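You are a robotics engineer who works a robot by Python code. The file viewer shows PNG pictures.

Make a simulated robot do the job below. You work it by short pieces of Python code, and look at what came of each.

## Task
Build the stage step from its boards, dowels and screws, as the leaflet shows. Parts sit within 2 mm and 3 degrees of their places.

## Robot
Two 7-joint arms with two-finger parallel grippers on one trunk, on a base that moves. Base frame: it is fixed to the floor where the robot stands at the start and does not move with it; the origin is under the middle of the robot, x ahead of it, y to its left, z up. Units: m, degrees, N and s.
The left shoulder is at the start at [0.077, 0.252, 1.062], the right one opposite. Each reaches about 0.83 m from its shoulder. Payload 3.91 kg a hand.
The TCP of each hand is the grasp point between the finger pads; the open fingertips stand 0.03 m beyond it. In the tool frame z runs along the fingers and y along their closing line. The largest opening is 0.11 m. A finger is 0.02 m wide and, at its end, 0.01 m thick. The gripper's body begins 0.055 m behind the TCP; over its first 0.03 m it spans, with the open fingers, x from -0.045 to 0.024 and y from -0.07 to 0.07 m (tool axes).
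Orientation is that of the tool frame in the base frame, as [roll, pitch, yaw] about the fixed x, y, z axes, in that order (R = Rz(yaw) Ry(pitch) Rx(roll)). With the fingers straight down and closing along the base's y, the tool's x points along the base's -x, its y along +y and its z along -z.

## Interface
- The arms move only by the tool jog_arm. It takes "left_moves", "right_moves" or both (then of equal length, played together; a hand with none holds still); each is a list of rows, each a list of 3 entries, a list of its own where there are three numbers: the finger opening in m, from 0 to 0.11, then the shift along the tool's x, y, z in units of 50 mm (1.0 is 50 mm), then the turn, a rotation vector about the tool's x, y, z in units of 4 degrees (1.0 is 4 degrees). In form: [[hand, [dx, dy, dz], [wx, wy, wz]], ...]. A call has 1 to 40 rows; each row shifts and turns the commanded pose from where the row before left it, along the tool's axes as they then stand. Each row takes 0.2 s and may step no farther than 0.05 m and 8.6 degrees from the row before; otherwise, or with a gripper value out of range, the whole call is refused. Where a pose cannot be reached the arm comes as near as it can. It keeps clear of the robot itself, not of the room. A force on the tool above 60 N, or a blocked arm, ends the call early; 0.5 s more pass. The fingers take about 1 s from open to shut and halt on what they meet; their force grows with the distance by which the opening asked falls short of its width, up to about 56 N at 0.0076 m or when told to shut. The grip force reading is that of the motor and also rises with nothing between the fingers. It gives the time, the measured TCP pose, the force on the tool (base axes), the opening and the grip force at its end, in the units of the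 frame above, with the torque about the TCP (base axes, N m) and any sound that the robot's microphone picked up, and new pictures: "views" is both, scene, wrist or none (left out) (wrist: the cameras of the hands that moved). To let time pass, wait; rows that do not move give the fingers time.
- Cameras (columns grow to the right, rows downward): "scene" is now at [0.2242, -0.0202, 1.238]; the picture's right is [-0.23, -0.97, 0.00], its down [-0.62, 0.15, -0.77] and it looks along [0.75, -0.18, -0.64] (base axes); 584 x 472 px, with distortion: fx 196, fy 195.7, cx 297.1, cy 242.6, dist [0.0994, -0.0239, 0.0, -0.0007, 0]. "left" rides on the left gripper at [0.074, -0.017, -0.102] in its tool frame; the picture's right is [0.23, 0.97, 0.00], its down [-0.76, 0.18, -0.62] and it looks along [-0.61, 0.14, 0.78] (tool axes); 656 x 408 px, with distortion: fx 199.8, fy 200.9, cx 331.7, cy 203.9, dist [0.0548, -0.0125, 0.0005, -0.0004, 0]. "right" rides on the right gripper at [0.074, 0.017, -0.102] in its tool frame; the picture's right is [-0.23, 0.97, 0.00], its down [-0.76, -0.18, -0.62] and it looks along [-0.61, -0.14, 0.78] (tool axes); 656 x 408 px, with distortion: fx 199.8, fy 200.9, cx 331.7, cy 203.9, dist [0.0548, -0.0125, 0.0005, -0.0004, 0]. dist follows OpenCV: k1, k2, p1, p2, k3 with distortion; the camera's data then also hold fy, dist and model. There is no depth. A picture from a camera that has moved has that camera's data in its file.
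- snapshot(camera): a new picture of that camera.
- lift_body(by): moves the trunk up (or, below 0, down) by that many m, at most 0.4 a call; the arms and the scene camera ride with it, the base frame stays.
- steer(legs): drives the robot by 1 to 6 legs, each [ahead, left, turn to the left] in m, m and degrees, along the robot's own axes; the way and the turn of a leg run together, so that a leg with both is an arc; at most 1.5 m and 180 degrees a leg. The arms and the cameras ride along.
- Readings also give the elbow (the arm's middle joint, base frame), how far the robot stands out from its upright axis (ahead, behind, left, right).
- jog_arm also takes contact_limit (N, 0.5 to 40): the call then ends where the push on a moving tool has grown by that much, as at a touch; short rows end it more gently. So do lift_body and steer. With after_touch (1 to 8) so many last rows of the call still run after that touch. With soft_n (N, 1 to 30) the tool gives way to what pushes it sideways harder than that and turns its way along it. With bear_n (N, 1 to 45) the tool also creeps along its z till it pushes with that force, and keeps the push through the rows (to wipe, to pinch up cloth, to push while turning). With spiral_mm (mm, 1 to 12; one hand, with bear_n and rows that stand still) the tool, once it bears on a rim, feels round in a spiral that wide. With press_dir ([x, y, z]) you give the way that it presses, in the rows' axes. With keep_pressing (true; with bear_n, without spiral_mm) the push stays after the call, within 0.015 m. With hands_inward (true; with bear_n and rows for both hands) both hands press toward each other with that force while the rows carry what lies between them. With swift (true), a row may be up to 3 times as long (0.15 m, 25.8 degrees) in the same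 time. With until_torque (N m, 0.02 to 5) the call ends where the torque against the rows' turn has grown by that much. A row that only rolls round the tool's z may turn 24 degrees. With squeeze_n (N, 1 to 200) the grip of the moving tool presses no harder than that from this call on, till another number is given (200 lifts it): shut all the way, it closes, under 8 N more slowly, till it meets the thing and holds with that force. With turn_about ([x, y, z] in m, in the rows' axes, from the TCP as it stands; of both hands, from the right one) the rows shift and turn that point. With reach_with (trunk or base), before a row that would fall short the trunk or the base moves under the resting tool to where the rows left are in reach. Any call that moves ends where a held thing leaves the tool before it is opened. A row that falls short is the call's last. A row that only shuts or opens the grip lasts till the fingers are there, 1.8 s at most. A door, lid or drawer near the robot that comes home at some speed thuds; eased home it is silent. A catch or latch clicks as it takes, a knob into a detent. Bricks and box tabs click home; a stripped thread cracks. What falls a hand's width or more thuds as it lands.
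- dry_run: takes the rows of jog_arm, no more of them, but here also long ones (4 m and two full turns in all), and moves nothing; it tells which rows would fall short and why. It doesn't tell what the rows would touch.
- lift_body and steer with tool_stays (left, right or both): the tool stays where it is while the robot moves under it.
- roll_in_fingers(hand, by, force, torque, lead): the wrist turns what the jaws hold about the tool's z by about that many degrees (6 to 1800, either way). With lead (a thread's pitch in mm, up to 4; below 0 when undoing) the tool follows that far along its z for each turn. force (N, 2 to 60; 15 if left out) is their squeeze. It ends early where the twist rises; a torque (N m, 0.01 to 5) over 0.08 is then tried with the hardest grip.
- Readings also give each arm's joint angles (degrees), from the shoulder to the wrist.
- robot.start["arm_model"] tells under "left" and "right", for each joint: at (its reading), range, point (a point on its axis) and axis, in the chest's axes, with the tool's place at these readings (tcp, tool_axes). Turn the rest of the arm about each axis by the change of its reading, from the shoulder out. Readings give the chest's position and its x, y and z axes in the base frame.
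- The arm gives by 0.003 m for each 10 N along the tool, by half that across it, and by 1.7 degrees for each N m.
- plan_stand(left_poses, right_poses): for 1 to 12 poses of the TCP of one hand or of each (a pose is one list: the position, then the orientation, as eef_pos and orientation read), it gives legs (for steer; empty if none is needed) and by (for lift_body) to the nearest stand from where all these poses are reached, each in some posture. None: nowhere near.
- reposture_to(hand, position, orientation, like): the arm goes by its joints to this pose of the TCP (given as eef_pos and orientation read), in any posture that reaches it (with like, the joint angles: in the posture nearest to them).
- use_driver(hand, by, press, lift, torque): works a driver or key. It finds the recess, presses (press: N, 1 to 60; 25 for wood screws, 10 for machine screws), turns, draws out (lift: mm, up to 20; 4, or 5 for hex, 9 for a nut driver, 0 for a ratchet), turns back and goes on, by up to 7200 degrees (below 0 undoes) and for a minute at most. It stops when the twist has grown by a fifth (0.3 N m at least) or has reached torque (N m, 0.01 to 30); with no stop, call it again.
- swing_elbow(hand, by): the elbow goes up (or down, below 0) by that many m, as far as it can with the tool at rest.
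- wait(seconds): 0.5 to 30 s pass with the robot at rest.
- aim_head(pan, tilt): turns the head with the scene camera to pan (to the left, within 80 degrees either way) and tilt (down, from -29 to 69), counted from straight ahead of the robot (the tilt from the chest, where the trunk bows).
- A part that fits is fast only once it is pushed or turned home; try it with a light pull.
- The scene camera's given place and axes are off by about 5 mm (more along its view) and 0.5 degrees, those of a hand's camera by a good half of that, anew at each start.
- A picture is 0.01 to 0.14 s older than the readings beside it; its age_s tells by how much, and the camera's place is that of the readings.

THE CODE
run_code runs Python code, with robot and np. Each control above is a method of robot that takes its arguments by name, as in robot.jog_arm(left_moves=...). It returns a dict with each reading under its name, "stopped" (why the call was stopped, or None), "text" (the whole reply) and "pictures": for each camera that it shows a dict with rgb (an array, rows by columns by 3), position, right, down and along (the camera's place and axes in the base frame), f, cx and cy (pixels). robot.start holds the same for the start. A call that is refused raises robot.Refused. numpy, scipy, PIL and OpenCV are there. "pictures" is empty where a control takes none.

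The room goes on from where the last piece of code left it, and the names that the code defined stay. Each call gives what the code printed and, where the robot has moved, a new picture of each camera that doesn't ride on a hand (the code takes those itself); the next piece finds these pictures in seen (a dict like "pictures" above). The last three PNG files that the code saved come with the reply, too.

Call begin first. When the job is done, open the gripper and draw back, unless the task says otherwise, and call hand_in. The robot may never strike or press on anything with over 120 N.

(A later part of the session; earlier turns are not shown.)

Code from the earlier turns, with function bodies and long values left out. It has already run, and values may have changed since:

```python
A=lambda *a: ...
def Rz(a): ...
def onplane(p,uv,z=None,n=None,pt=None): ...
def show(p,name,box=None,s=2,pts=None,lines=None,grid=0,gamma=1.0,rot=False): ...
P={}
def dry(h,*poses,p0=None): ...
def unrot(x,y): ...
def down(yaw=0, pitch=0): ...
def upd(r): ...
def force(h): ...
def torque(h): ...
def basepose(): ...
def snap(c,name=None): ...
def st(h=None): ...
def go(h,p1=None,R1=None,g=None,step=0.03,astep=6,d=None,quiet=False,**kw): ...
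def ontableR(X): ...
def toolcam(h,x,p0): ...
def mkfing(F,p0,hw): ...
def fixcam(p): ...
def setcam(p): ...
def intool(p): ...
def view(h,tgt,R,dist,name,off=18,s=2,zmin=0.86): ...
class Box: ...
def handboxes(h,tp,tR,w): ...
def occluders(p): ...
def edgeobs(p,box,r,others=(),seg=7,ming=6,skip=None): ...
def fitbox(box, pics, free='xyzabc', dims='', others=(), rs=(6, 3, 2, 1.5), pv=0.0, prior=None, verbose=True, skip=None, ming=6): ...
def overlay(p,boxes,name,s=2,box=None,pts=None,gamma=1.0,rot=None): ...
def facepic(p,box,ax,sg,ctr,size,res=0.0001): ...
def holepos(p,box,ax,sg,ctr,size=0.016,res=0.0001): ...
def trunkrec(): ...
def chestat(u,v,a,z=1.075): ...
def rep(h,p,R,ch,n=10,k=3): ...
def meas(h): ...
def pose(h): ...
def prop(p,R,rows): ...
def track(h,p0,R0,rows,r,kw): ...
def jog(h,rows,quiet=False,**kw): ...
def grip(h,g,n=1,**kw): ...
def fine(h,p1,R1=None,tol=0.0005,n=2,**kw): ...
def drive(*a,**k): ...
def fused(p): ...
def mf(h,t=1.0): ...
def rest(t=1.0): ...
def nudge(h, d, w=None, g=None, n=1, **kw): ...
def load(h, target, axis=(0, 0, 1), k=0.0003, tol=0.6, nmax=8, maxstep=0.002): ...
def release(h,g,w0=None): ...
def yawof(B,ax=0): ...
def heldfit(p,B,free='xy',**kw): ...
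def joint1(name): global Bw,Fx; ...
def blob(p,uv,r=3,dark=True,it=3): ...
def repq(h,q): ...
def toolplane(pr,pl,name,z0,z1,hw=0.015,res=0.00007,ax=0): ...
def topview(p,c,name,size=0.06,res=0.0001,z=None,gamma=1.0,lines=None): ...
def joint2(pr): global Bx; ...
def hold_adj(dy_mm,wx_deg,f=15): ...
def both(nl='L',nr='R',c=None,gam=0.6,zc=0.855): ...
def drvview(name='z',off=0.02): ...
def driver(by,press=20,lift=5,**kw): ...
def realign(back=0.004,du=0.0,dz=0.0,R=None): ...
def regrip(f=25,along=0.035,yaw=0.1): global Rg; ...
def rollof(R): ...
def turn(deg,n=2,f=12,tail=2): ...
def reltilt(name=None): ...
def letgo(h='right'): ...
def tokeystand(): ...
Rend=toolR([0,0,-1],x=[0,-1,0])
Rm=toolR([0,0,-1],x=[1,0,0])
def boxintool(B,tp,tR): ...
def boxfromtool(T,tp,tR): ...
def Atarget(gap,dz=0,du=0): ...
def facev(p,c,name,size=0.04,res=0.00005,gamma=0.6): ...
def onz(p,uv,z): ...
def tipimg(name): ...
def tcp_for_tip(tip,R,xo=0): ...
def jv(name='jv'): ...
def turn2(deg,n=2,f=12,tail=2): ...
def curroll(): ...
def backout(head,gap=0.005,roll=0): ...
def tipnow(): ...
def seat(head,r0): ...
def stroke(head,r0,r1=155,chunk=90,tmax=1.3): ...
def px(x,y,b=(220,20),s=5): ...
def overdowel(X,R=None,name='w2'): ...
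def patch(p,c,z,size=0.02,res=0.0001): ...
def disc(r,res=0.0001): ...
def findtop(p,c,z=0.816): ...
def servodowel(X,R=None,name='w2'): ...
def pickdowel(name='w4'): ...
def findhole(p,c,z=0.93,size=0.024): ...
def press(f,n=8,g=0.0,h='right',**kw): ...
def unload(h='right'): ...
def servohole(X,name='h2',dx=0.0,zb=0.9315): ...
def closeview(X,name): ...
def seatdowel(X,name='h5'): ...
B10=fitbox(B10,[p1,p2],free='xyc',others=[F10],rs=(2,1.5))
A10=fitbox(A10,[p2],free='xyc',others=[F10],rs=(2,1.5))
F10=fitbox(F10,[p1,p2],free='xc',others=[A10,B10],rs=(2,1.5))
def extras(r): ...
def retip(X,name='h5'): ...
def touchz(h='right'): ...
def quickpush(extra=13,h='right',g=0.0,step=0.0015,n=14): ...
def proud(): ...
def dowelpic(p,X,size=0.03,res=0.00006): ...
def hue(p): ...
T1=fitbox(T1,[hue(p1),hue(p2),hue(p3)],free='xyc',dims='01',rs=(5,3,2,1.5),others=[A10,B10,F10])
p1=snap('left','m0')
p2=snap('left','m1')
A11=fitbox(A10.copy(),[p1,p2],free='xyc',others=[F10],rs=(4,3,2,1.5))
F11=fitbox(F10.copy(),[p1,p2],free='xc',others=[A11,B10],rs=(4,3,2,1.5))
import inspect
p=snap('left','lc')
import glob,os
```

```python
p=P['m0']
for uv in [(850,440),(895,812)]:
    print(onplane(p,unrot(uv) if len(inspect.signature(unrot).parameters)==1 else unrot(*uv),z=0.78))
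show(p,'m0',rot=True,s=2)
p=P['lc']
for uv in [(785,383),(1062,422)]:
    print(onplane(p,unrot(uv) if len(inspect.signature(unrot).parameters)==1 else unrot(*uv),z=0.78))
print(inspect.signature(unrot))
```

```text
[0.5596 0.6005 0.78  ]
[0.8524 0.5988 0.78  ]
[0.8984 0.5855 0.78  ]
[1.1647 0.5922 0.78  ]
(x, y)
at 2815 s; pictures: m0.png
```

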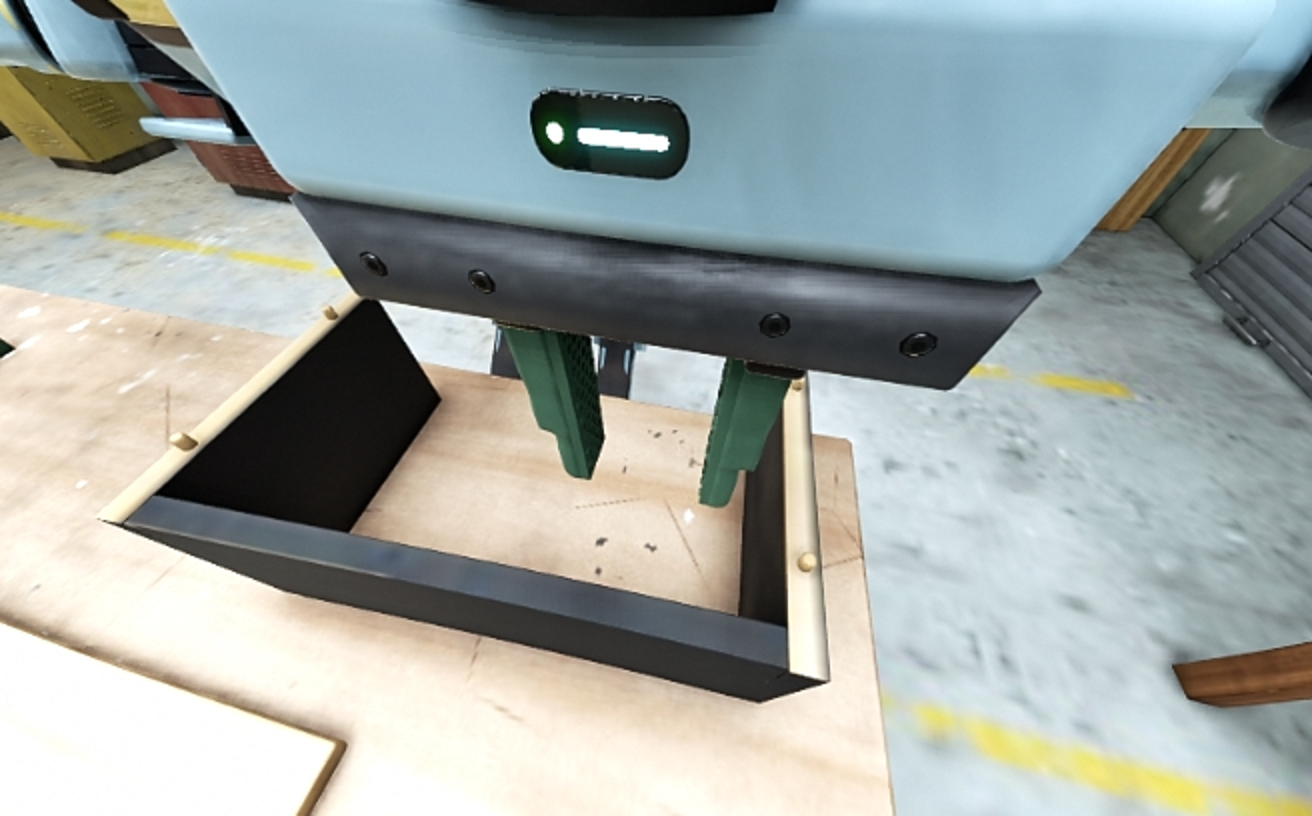

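```python
Rg=Rz(1.2)@Rend
go('left',A(0.8122,0.314,0.975),Rg,g=0.04)
p=snap('left','g0')
F12=fitbox(F11.copy(),[p],free='xc',others=(A11,B10))
overlay(p,[F12 if F12 is not None else F11,A11,B10],'g0',rot=True)
print(F12.c if F12 is not None else None)
```

```text
left at [0.8111 0.3144 0.9741] err [-1.1  0.4 -0.9] 0.4deg F [-0.3 -0.5 -0.1] w 0.0399 q [130, 41, -81, 115, -79, 100, -13] 
Box(c=[812.8 314.  855. ] x=[-0.9999 -0.017   0.    ] y=[ 0.017  -0.9999  0.    ] z=[0. 0. 1.] dim=[ 17.  360.  149.5]) n [83] med px 0.35 sd [0.11 1.69] 
[0.8128 0.314  0.855 ]
at 2816 s; pictures: scene, g0.png
```

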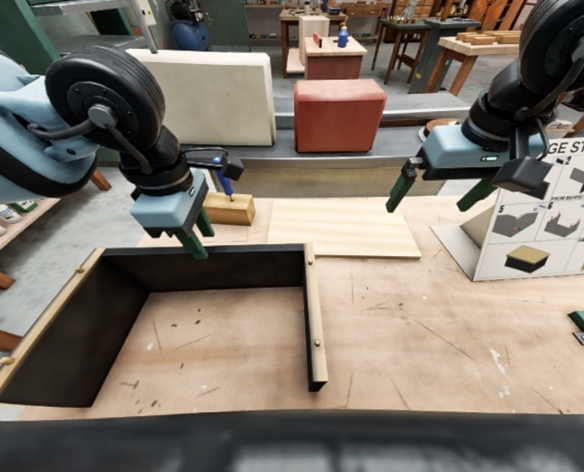

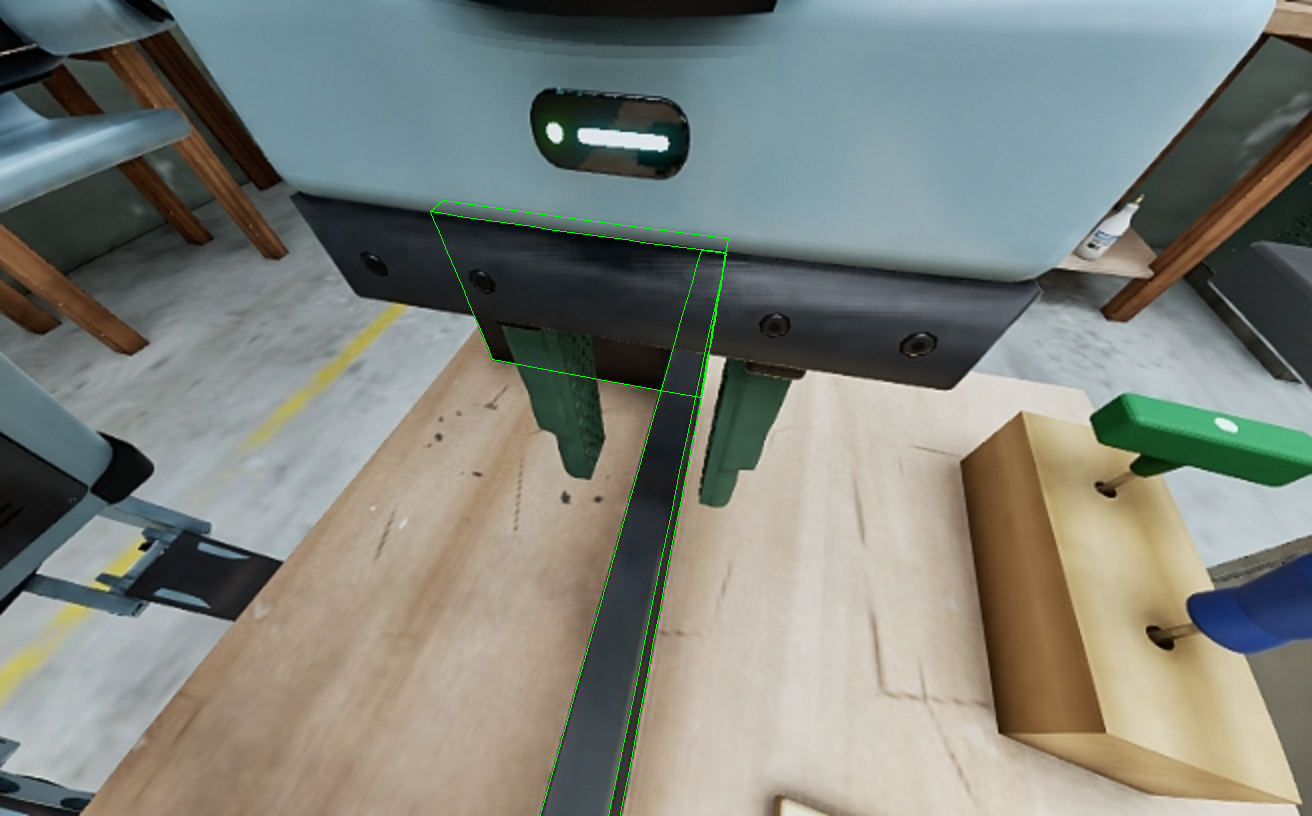

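```python
Rg=Rz(1.0)@Rend
go('left',A(0.8128,0.314,0.90),Rg,g=0.04,step=0.01,contact_limit=6)
fine('left',A(0.8128,0.314,0.90),Rg)
grip('left',0.026); grip('left',0.0,squeeze_n=10); print(mf('left',0.6),torque('left'))
grip('left',0.0,squeeze_n=200); print(mf('left',0.6),torque('left')); st('left')
```

```text
left at [0.8135 0.314  0.9004] err [ 0.7 -0.   0.4] 0.3deg F [-0.1  0.1  0.1] w 0.0399 q [124, 42, -86, 117, -87, 94, -14] 
left fine [0.8126 0.3144 0.9003] err [-0.2  0.4  0.3] 0.33deg F [0.7 0.2 0.3] q [124, 42, -87, 117, -87, 94, -14]
grip left 0.0257 0.0 F [-0.2 -0.7  0.6] T [ 0.02 -0.01 -0.01] 
grip left 0.0179 6.5 F [ 0.2  0.4 -0.1] T [-0.02 -0.06  0.05] 
[0.2782 0.1537 0.48  ] [-0.0204 -0.0372  0.    ]
grip left 0.018 55.5 F [ 0.5  0.  -0.7] T [0.09 0.28 0.02] 
[-0.1921  0.267   0.5   ] [-0.613  -0.2198 -0.07  ]
left p [0.8132 0.3148 0.9007] x [ 0.021 -1.     0.002] z [ 0.005 -0.002 -1.   ] F [-0.5  1.8  1.3] T [-0.61 -0.22 -0.07] w 0.018 gf 54.6 q [124, 42, -86, 117, -87, 93, -14] elb [0.71 0.6  1.07]
at 2825 s; pictures: scene
```

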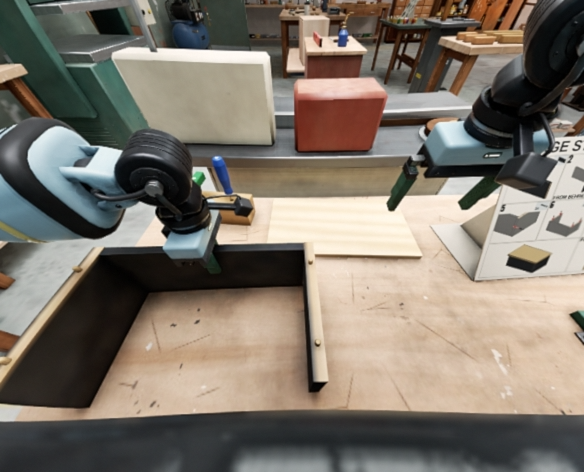

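```python
load('left',-5)
tp,tR=pose('left')
for i in range(4):
    r=nudge('left',A(0,0.017,0),w=A(0,0,-0.25),n=6,contact_limit=15)
    print(pose('left')[0].round(4),force('left').round(1),torque('left').round(2),r['stopped'] if isinstance(r,dict) else r)
p=snap('left','g1'); show(p,'g1',rot=True)
```

```text
load [-0.7  0.6  0.6] T [-0.02  0.03  0.03] [0.8132 0.3148 0.9007]
   load [-0.8 -0.5 -5.3] T [ 0.45  0.99 -0.07] [0.8131 0.3148 0.9017]
[0.8135 0.3315 0.9013] [-1.2 -1.3 -6.5] [ 0.18 -0.12  0.22] None
[0.8138 0.348  0.9007] [ 0.3 -1.3 -6.8] [-0.41 -0.03  0.07] None
[0.8137 0.365  0.9006] [ 0.4 -2.8 -3.6] [-0.3   0.03  0.08] None
[0.8138 0.3816 0.9006] [ 0.5 -2.8 -4.4] [-0.48  0.14  0.1 ] None
at 2833 s; pictures: scene, g1.png
```

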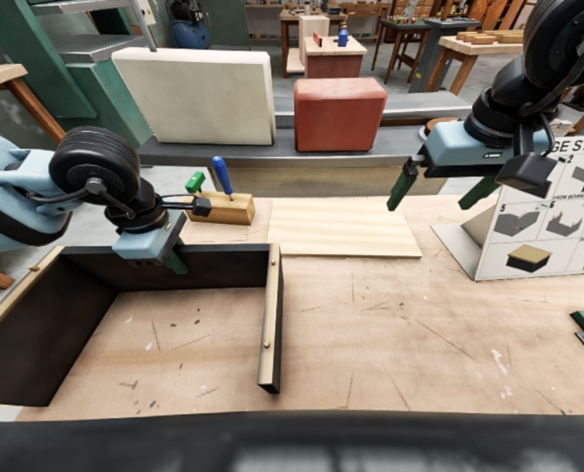

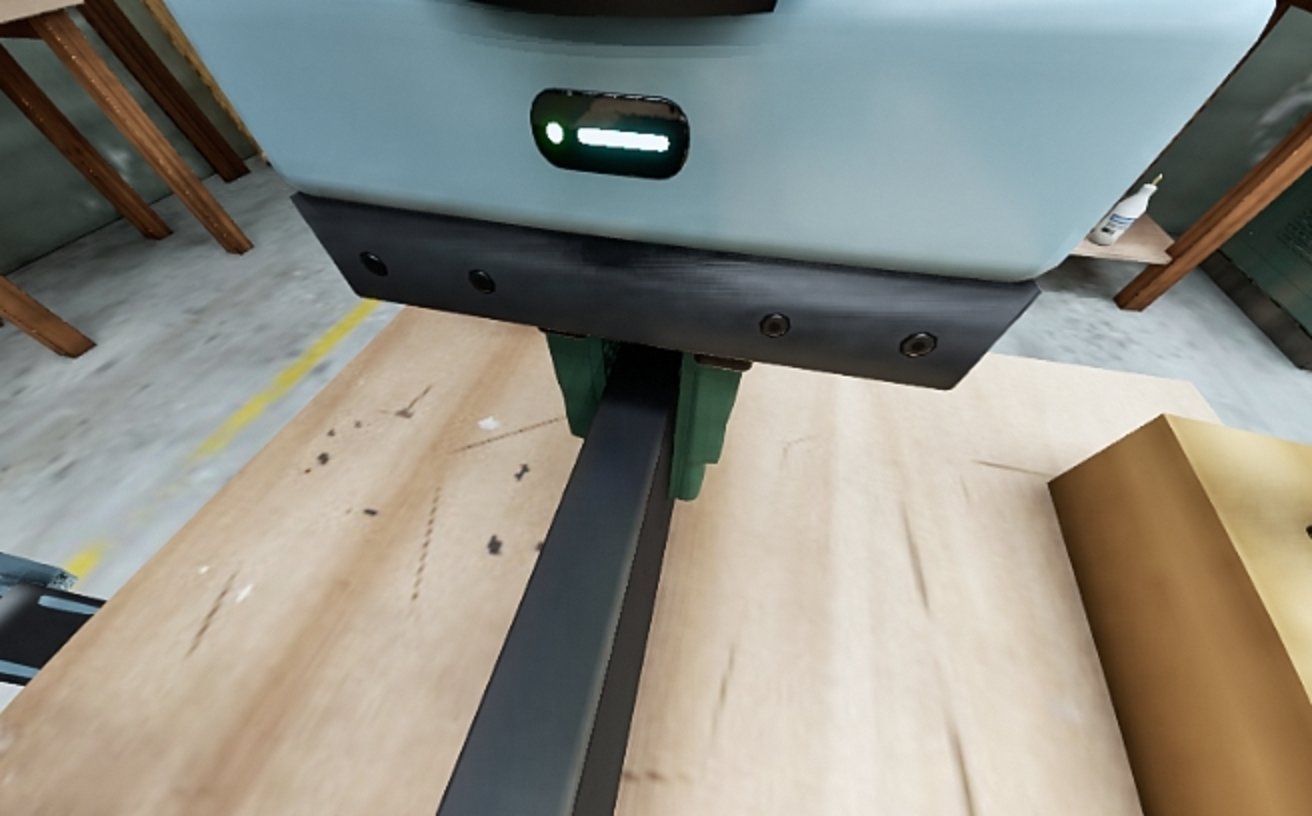

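```python
load('left',0)
release('left',0.04)
tp,tR=pose('left')
go('left',A(tp[0],tp[1],1.01),tR)
go('left',A(0.80,0.45,1.03),Rm)
p=snap('left','m2')
def shifted(B,d,yaw=0,about=None):
    C=B.copy()
    about=A(B.c) if about is None else A(about)
    C.c=about+Rz(yaw)@(B.c-about)+A(d); C.R=Rz(yaw)@B.R
    return C
F13=shifted(F12,(0.0005,0.067,0),-1.0); A13=shifted(A11,(0.0005,0.067,0),-1.0,F12.c); B13=shifted(B10,(0.0005,0.067,0),-1.0,F12.c)
overlay(p,[F13,A13,B13],'m2',rot=True)
```

```text
load [-0.1 -2.4 -5.5] T [-0.06  0.    0.12] [0.8138 0.3816 0.9006]
   load [ 2.  -0.8  0.4] T [-0.67 -0.91  0.09] [0.8138 0.3813 0.8998]
release left 0.04 
left at [0.8149 0.3807 1.0094] err [ 1.  -0.9 -0.6] 0.0deg F [-0.3 -0.3 -0.1] w 0.04 q [134, 50, -79, 114, -75, 105, -24] 
left at [0.7991 0.4505 1.0309] err [-0.9  0.5  0.9] 0.3deg F [-0.   0.4  0.3] w 0.04 q [144, 61, -86, 114, -71, 106, 57]
at 2842 s; pictures: scene, m2.png
```

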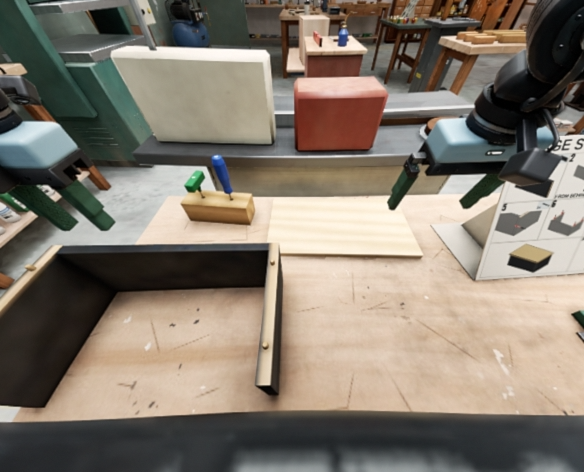

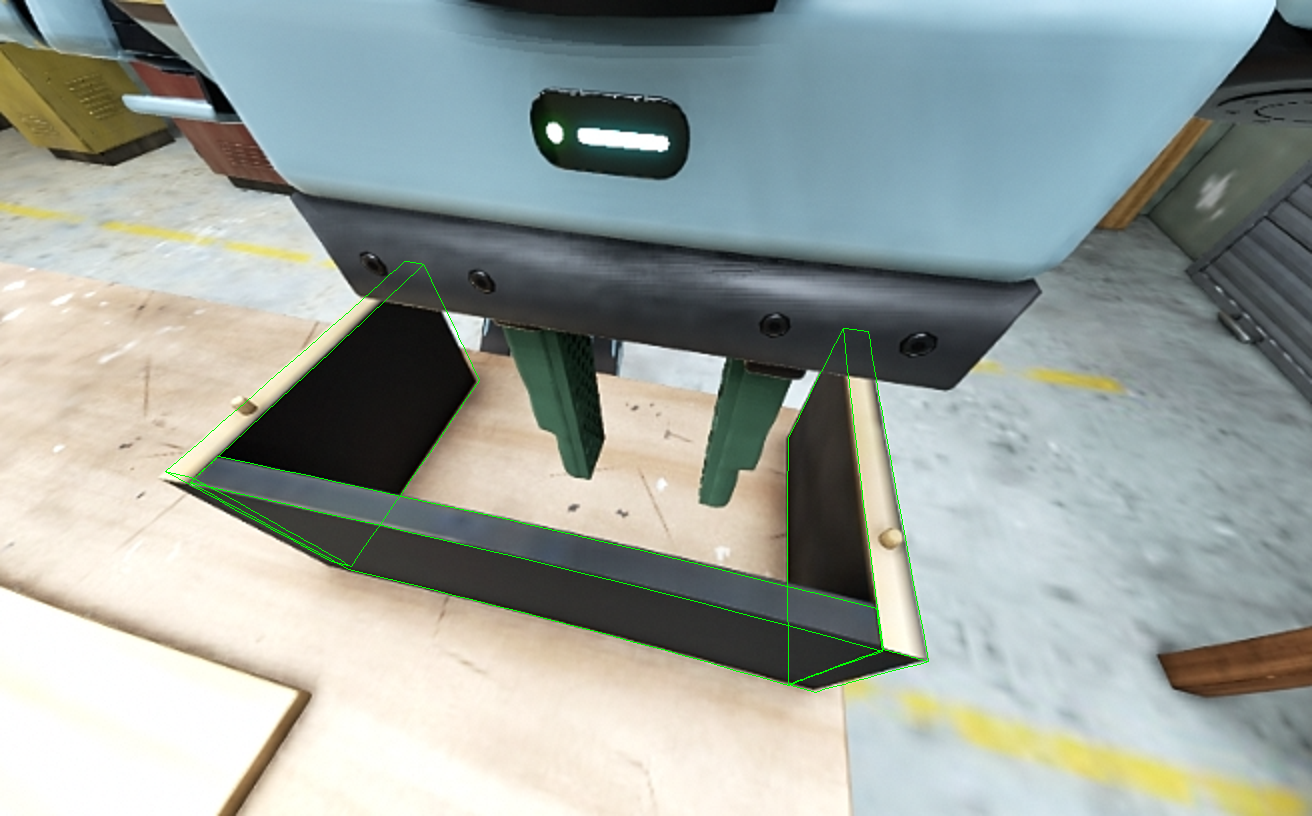

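```python
dry('left',(A(0.9,0.3,1.05),Rend),(A(0.99,0.22,1.0),Rend),(A(1.015,0.245,0.817),Rend),(A(1.015,0.18,0.817),Rend))
go('left',A(0.88,0.28,1.05),Rend,g=0.11)
go('left',A(0.98,0.2,1.0),Rend)
p=snap('left','T3'); p2=snap('right','T4')
T2=fitbox(T1.copy(),[hue(p),hue(p2)],free='xyc')
overlay(p,[T2,F13,B13],'T3',rot=True); overlay(p2,[T2,F13,B13],'T4',rot=True)
```

```text
17 every row is in reach
left at [0.8805 0.2802 1.0516] err [0.5 0.2 1.6] 0.4deg F [-1.   0.3  0.9] w 0.1097 q [142, 29, -87, 90, -72, 102, -26] 
left at [0.9808 0.1999 0.9997] err [ 0.8 -0.1 -0.3] 0.2deg F [ 0.2 -0.1  0.1] w 0.1097 q [136, 7, -90, 56, -80, 98, -40] 
Box(c=[1012.   19.  789.] x=[ 0.9992 -0.0388  0.    ] y=[0.0388 0.9992 0.    ] z=[0. 0. 1.] dim=[234.7 411.2  18. ]) n [39, 105] med px 0.42 sd [0.14 0.23 1.01]
at 2847 s; pictures: scene, T3.png, T4.png
```

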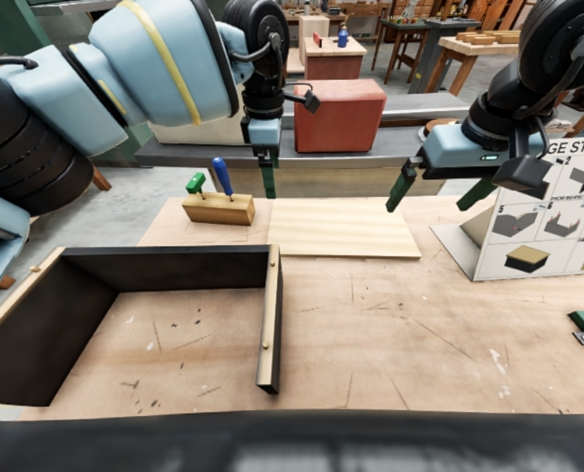

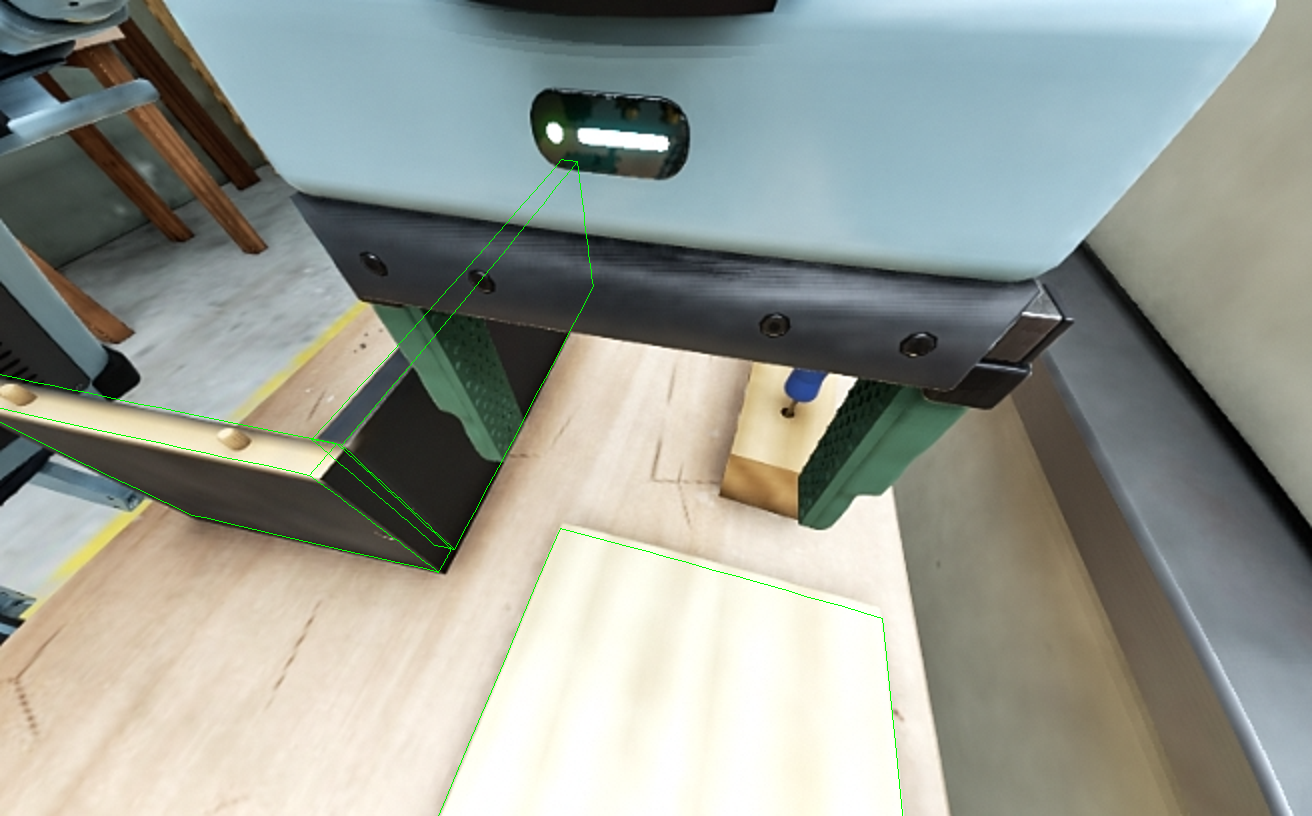

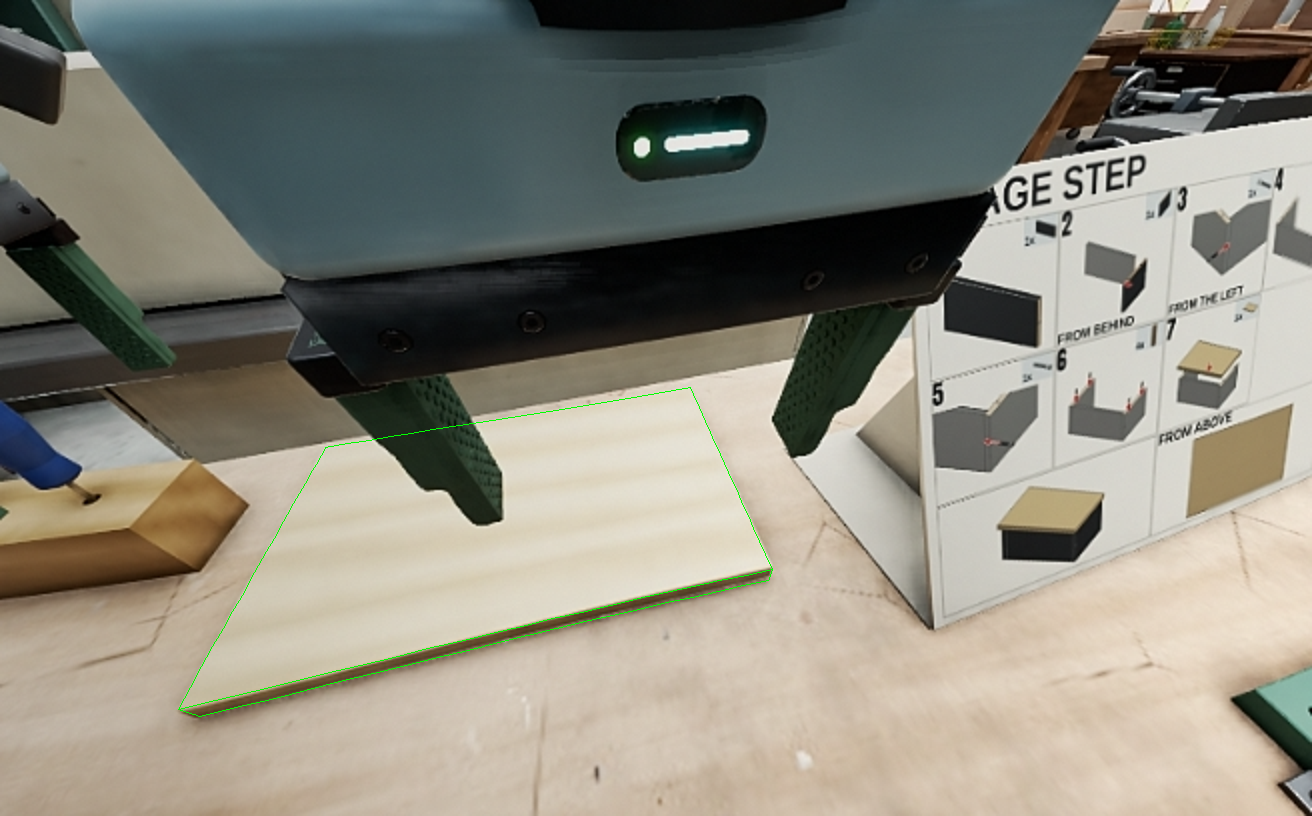

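```python
for uv in [(935,628),(793,458)]:
    print(onplane(P['T4'],unrot(*uv),z=0.782))
go('left',A(1.015,0.247,1.0),Rend); st('left')
go('left',A(1.015,0.247,0.90),Rend,step=0.015,contact_limit=6); st('left')
p=snap('left','T5'); overlay(p,[T2,F13,B13],'T5',rot=True)
```

```text
[ 0.8255 -0.2805  0.782 ]
[ 0.9967 -0.264   0.782 ]
left at [1.0149 0.2477 0.9989] err [-0.1  0.7 -1.1] 0.4deg F [-0.2 -0.6  0.2] w 0.1097 q [135, 8, -91, 48, -81, 99, -50] 
left p [1.0149 0.2477 0.9989] x [-0.003 -1.    -0.005] z [ 0.     0.005 -1.   ] F [-0.2 -0.6  0.2] T [0.   0.   0.03] w 0.1097 gf 0.1 q [135, 8, -91, 48, -81, 99, -50] elb [0.76 0.42 1.14]
left at [1.0145 0.2468 0.9003] err [-0.5 -0.2  0.3] 0.2deg F [ 0.9  0.3 -0.9] w 0.1097 q [128, 11, -96, 54, -83, 89, -46] 
left p [1.0145 0.2468 0.9003] x [ 0.002 -1.    -0.002] z [ 0.002  0.002 -1.   ] F [ 0.9  0.3 -0.9] T [ 0.02 -0.01  0.04] w 0.1097 gf 0.1 q [128, 11, -96, 54, -83, 89, -46] elb [0.77 0.43 1.09]
at 2852 s; pictures: scene, T5.png
```

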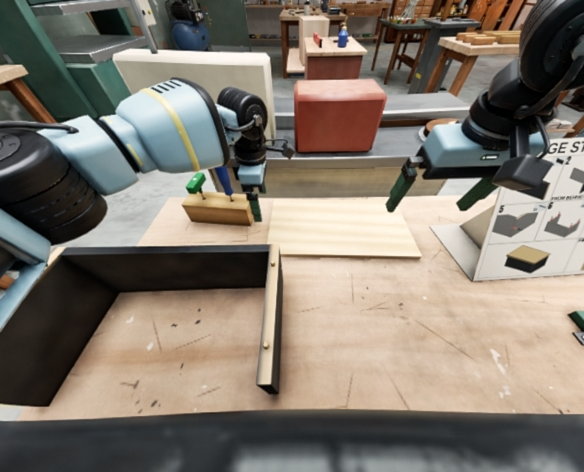

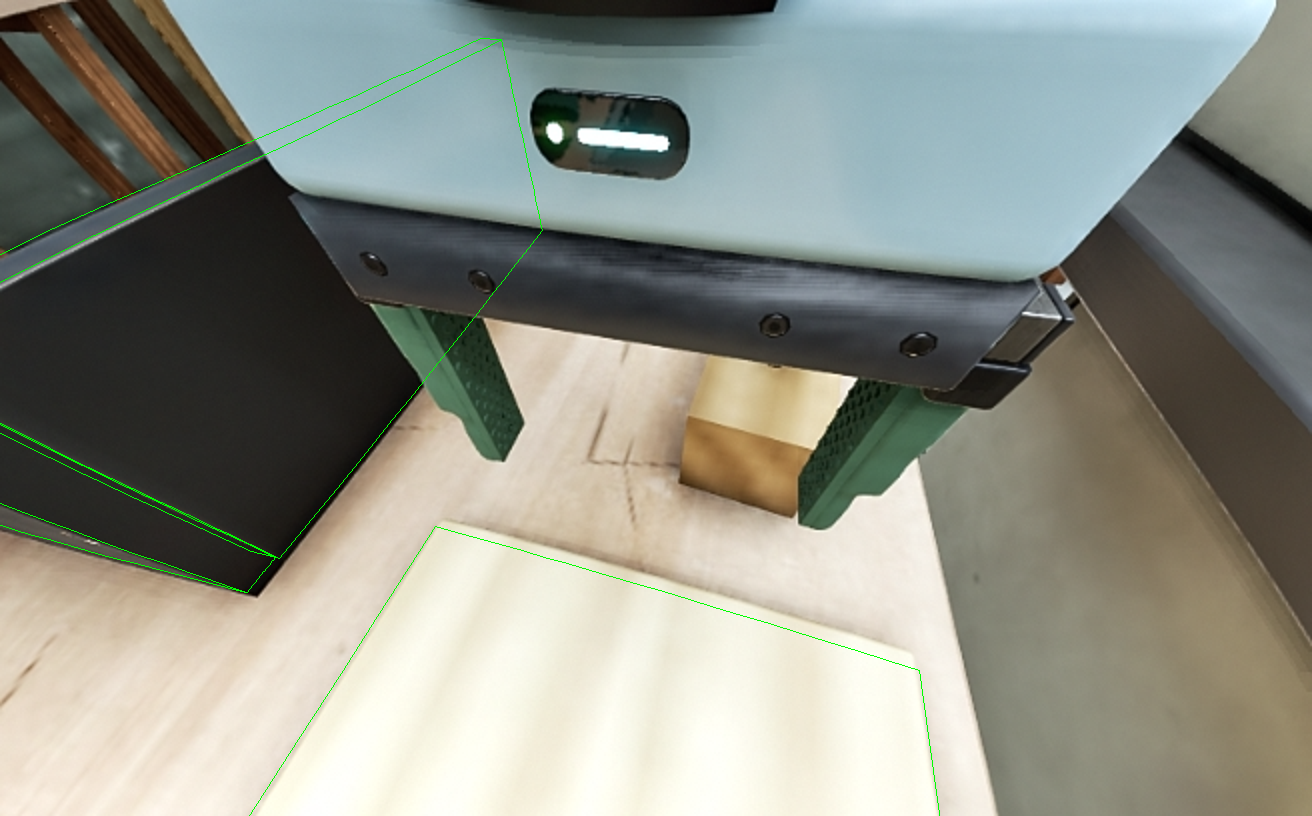

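```python
p=P['T5']
for uv,z in [((440,521),0.798),((912,654),0.798),((680,482),0.78),((795,515),0.78),((256,597),0.78)]:
    print(onplane(p,unrot(*uv),z=z))
show(p,'T5z',rot=True,s=2,gamma=2.5)
```

```text
[0.9039 0.2318 0.798 ]
[1.1359 0.2252 0.798 ]
[1.0237 0.2927 0.78  ]
[1.0929 0.2872 0.78  ]
[0.8261 0.1822 0.78  ]
at 2852 s; pictures: T5z.png
```

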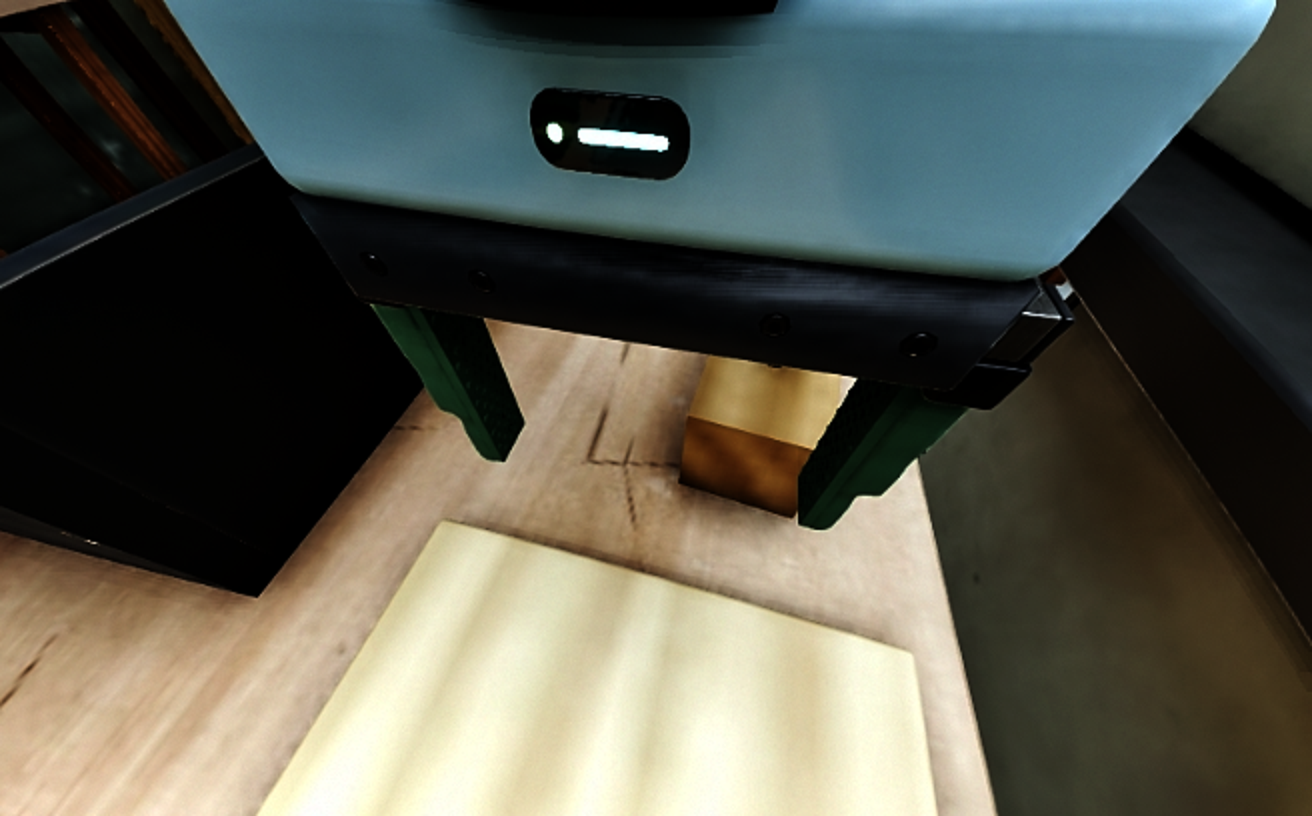

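```python
go('left',A(1.018,0.247,0.817),Rend,step=0.008,contact_limit=5); st('left')
for v in [0.23,0.205,0.185]:
    go('left',A(1.018,v,0.817),Rend,step=0.004,contact_limit=12)
p=snap('left','T6'); p2=snap('right','T7')
T3=shifted(T2,(0,-0.052,0),2.0); T3.dim=A(0.2347,0.414,0.018)
T3=fitbox(T3,[hue(p),hue(p2)],free='xyc')
overlay(p,[T3,F13,B13],'T6',rot=True); overlay(p2,[T3,F13,B13],'T7',rot=True)
```

```text
left at [1.0169 0.2464 0.8175] err [-1.1 -0.6  0.5] 0.2deg F [ 0.1 -0.4  0.5] w 0.1097 q [120, 10, -98, 52, -87, 82, -47] 
left p [1.0169 0.2464 0.8175] x [ 0.002 -1.    -0.002] z [ 0.002  0.002 -1.   ] F [ 0.1 -0.4  0.5] T [-0.02 -0.02  0.03] w 0.1097 gf 0.2 q [120, 10, -98, 52, -87, 82, -47] elb [0.77 0.43 1.05]
left at [1.0193 0.2338 0.8171] err [1.3 3.8 0.1] 0.3deg F [0.4 5.1 0.9] w 0.1097 q [120, 7, -98, 49, -86, 83, -49] 
left at [1.0191 0.2052 0.8184] err [1.1 0.2 1.4] 0.2deg F [-0.8  4.8  0.4] w 0.1097 q [120, 2, -97, 44, -87, 83, -48] 
left at [1.0176 0.184  0.817 ] err [-0.4 -1.   0. ] 0.4deg F [0.5 5.6 1.5] w 0.1097 q [119, -2, -97, 41, -87, 83, -48] 
Box(c=[1015.4  -35.5  789. ] x=[1.     0.0034 0.    ] y=[-0.0034  1.      0.    ] z=[0. 0. 1.] dim=[234.7 414.   18. ]) n [75, 85] med px 0.41 sd [0.12 0.07 0.66]
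at 2861 s; pictures: scene, T6.png, T7.png
```

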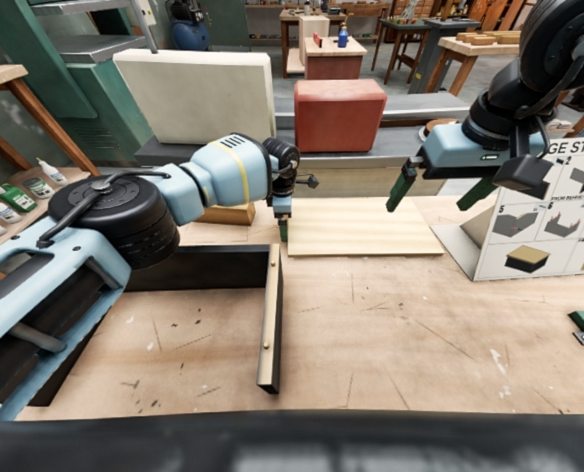

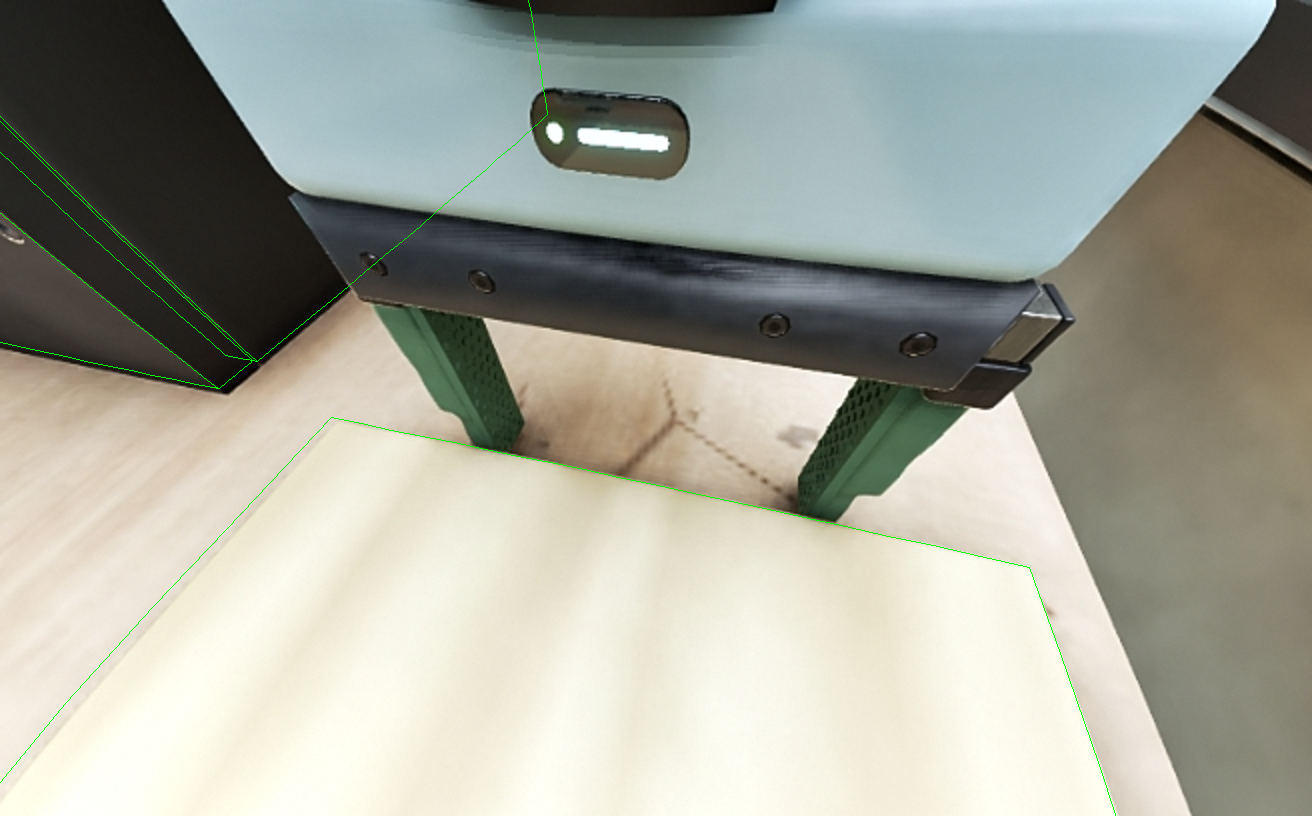

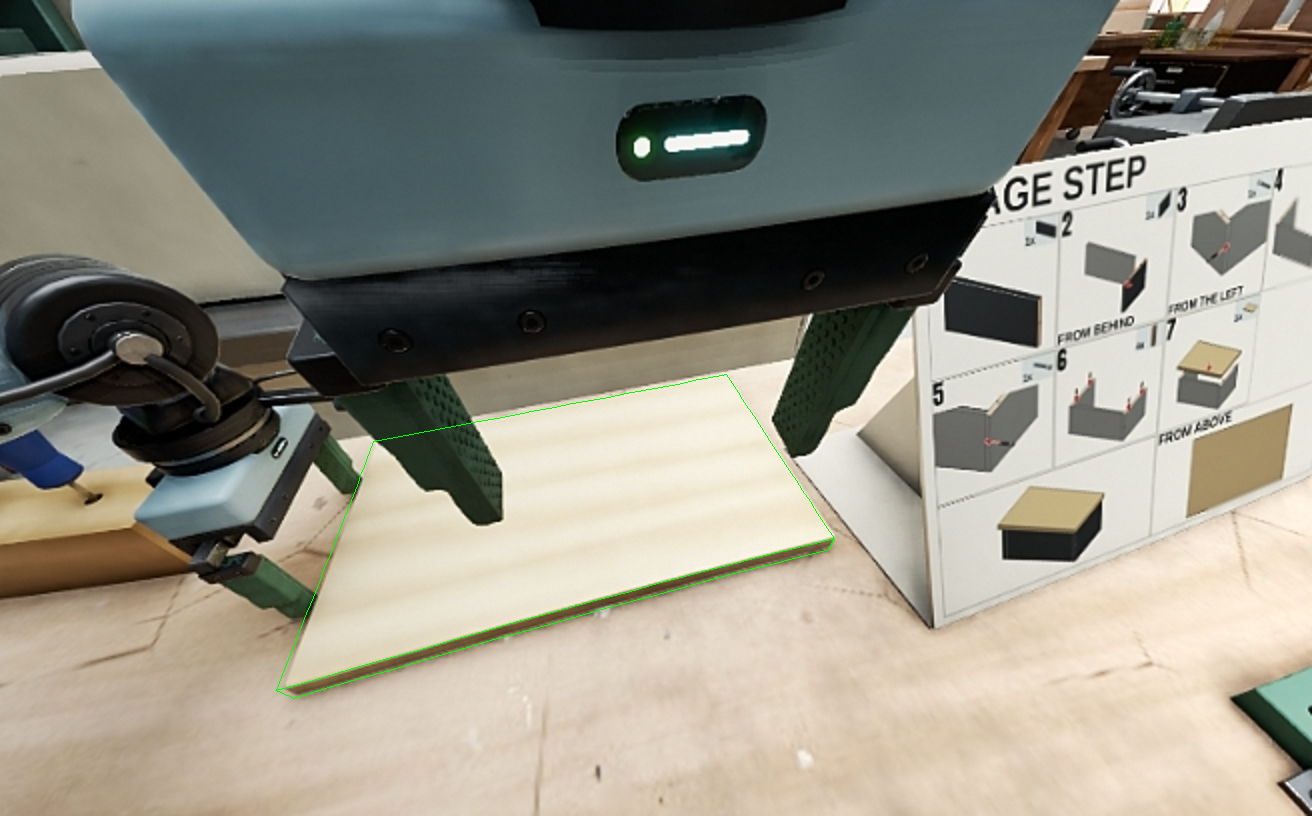

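```python
nudge('left',A(0,-0.005,0),n=3,contact_limit=12); st('left')
nudge('left',A(0,0.012,0),n=3)
go('left',A(1.015,0.19,0.95),Rend,step=0.02)
go('left',A(0.95,0.22,1.05),Rend)
go('left',A(0.80,0.36,1.06),Rend)
for pitch in (10,20,25):
    Rq=down(0,pitch); tip=A(1.15,-0.04,0.787); tcp=tip-0.03*Rq[:,2]
    print(pitch,tcp); dry('right',(tcp+A(-0.05,0,0.12),Rq),(tcp+A(0,0,0.04),Rq),(tcp,Rq),(tcp+A(-0.4,0,0),Rq))
```

```text
left p [1.0175 0.1787 0.8171] x [ 0.007 -1.     0.002] z [ 0.    -0.002 -1.   ] F [1.5 4.1 1.2] T [ 0.09 -0.01  0.01] w 0.1097 gf 0.1 q [119, -2, -97, 40, -87, 83, -48] elb [0.77 0.36 1.04]
left at [1.0145 0.19   0.9502] err [-0.5  0.   0.2] 0.4deg F [ 0.  -0.1  0.2] w 0.1097 q [131, 0, -92, 42, -82, 94, -48] 
left at [0.9504 0.2197 1.0508] err [ 0.4 -0.3  0.8] 0.3deg F [-0.  -0.3 -0.2] w 0.1097 q [141, 12, -89, 65, -75, 102, -36] 
left at [0.8039 0.3583 1.0618] err [ 3.9 -1.7  1.8] 0.3deg F [ 0.1 -0.8  0.8] w 0.1097 q [144, 46, -84, 111, -67, 105, -22] 
10 [ 1.1448 -0.04    0.8165]
15 right hand would fall short: row 6, 7, 8, 9 (row 6: the arm is stretched; short by 0.018 m and 0.0 degrees; another posture of the arm reaches the last pose; with reach_with the robot looks for a place from which the rows are in reach)
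20 [ 1.1397 -0.04    0.8152]
15 right hand would fall short: row 15 (row 15: joint 4 at its end (1 is at the shoulder); short by 0.003 m and 0.0 degrees; the last pose is in reach with the trunk moved by 0.05 m; with reach_with the robot looks for a place from which the rows are in reach)
25 [ 1.1373 -0.04    0.8142]
15 right hand would fall short: row 15 (row 15: joint 4 at its end (1 is at the shoulder); short by 0.018 m and 0.0 degrees; the last pose is in reach with the trunk moved by 0.05 m; with reach_with the robot looks for a place from which the rows are in reach)
at 2868 s; pictures: scene
```

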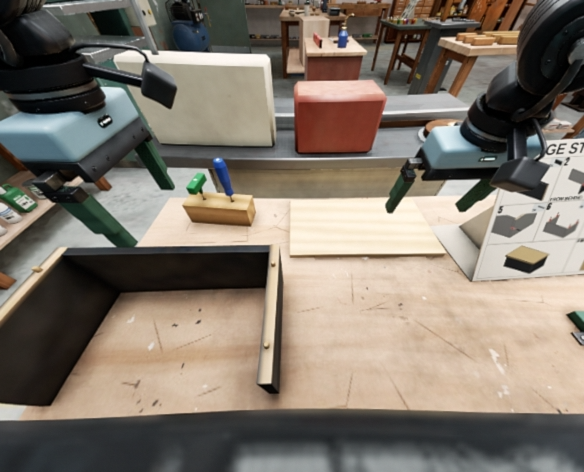

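```python
Rq=down(0,20)
go('right',A(1.08,-0.04,0.94),Rq,g=0.11)
go('right',A(1.143,-0.04,0.865),Rq,step=0.02)
st('right')
p2=snap('right','T8')
T4=shifted(T3,(0,-0.005,0)); T4.dim=A(0.232,0.412,0.018)
T4=fitbox(T4,[hue(p2)],free='xc')
overlay(p2,[T4,F13,B13],'T8',rot=True)
```

```text
right at [ 1.0805 -0.0405  0.9416] err [ 0.5 -0.5  1.6] 0.3deg F [-0.6 -0.1 -0.6] w 0.1098 q [127, 23, -90, 61, -99, 78, -142] 
right at [ 1.1428 -0.0389  0.8639] err [-0.2  1.1 -1.1] 0.3deg F [0.2 0.2 0.2] w 0.1098 q [121, 3, -92, 17, -94, 68, -164] 
right p [ 1.1428 -0.0389  0.8639] x [-0.939 -0.    -0.344] z [ 0.344 -0.005 -0.939] F [0.2 0.2 0.2] T [ 0.03 -0.02 -0.02] w 0.1098 gf 0.0 q [121, 3, -92, 17, -94, 68, -164] elb [ 0.77 -0.09  1.05]
Box(c=[1021.2  -40.5  789. ] x=[1.     0.0086 0.    ] y=[-0.0086  1.      0.    ] z=[0. 0. 1.] dim=[232. 412.  18.]) n [79] med px 0.16 sd [0.06 0.52]
at 2872 s; pictures: scene, T8.png
```

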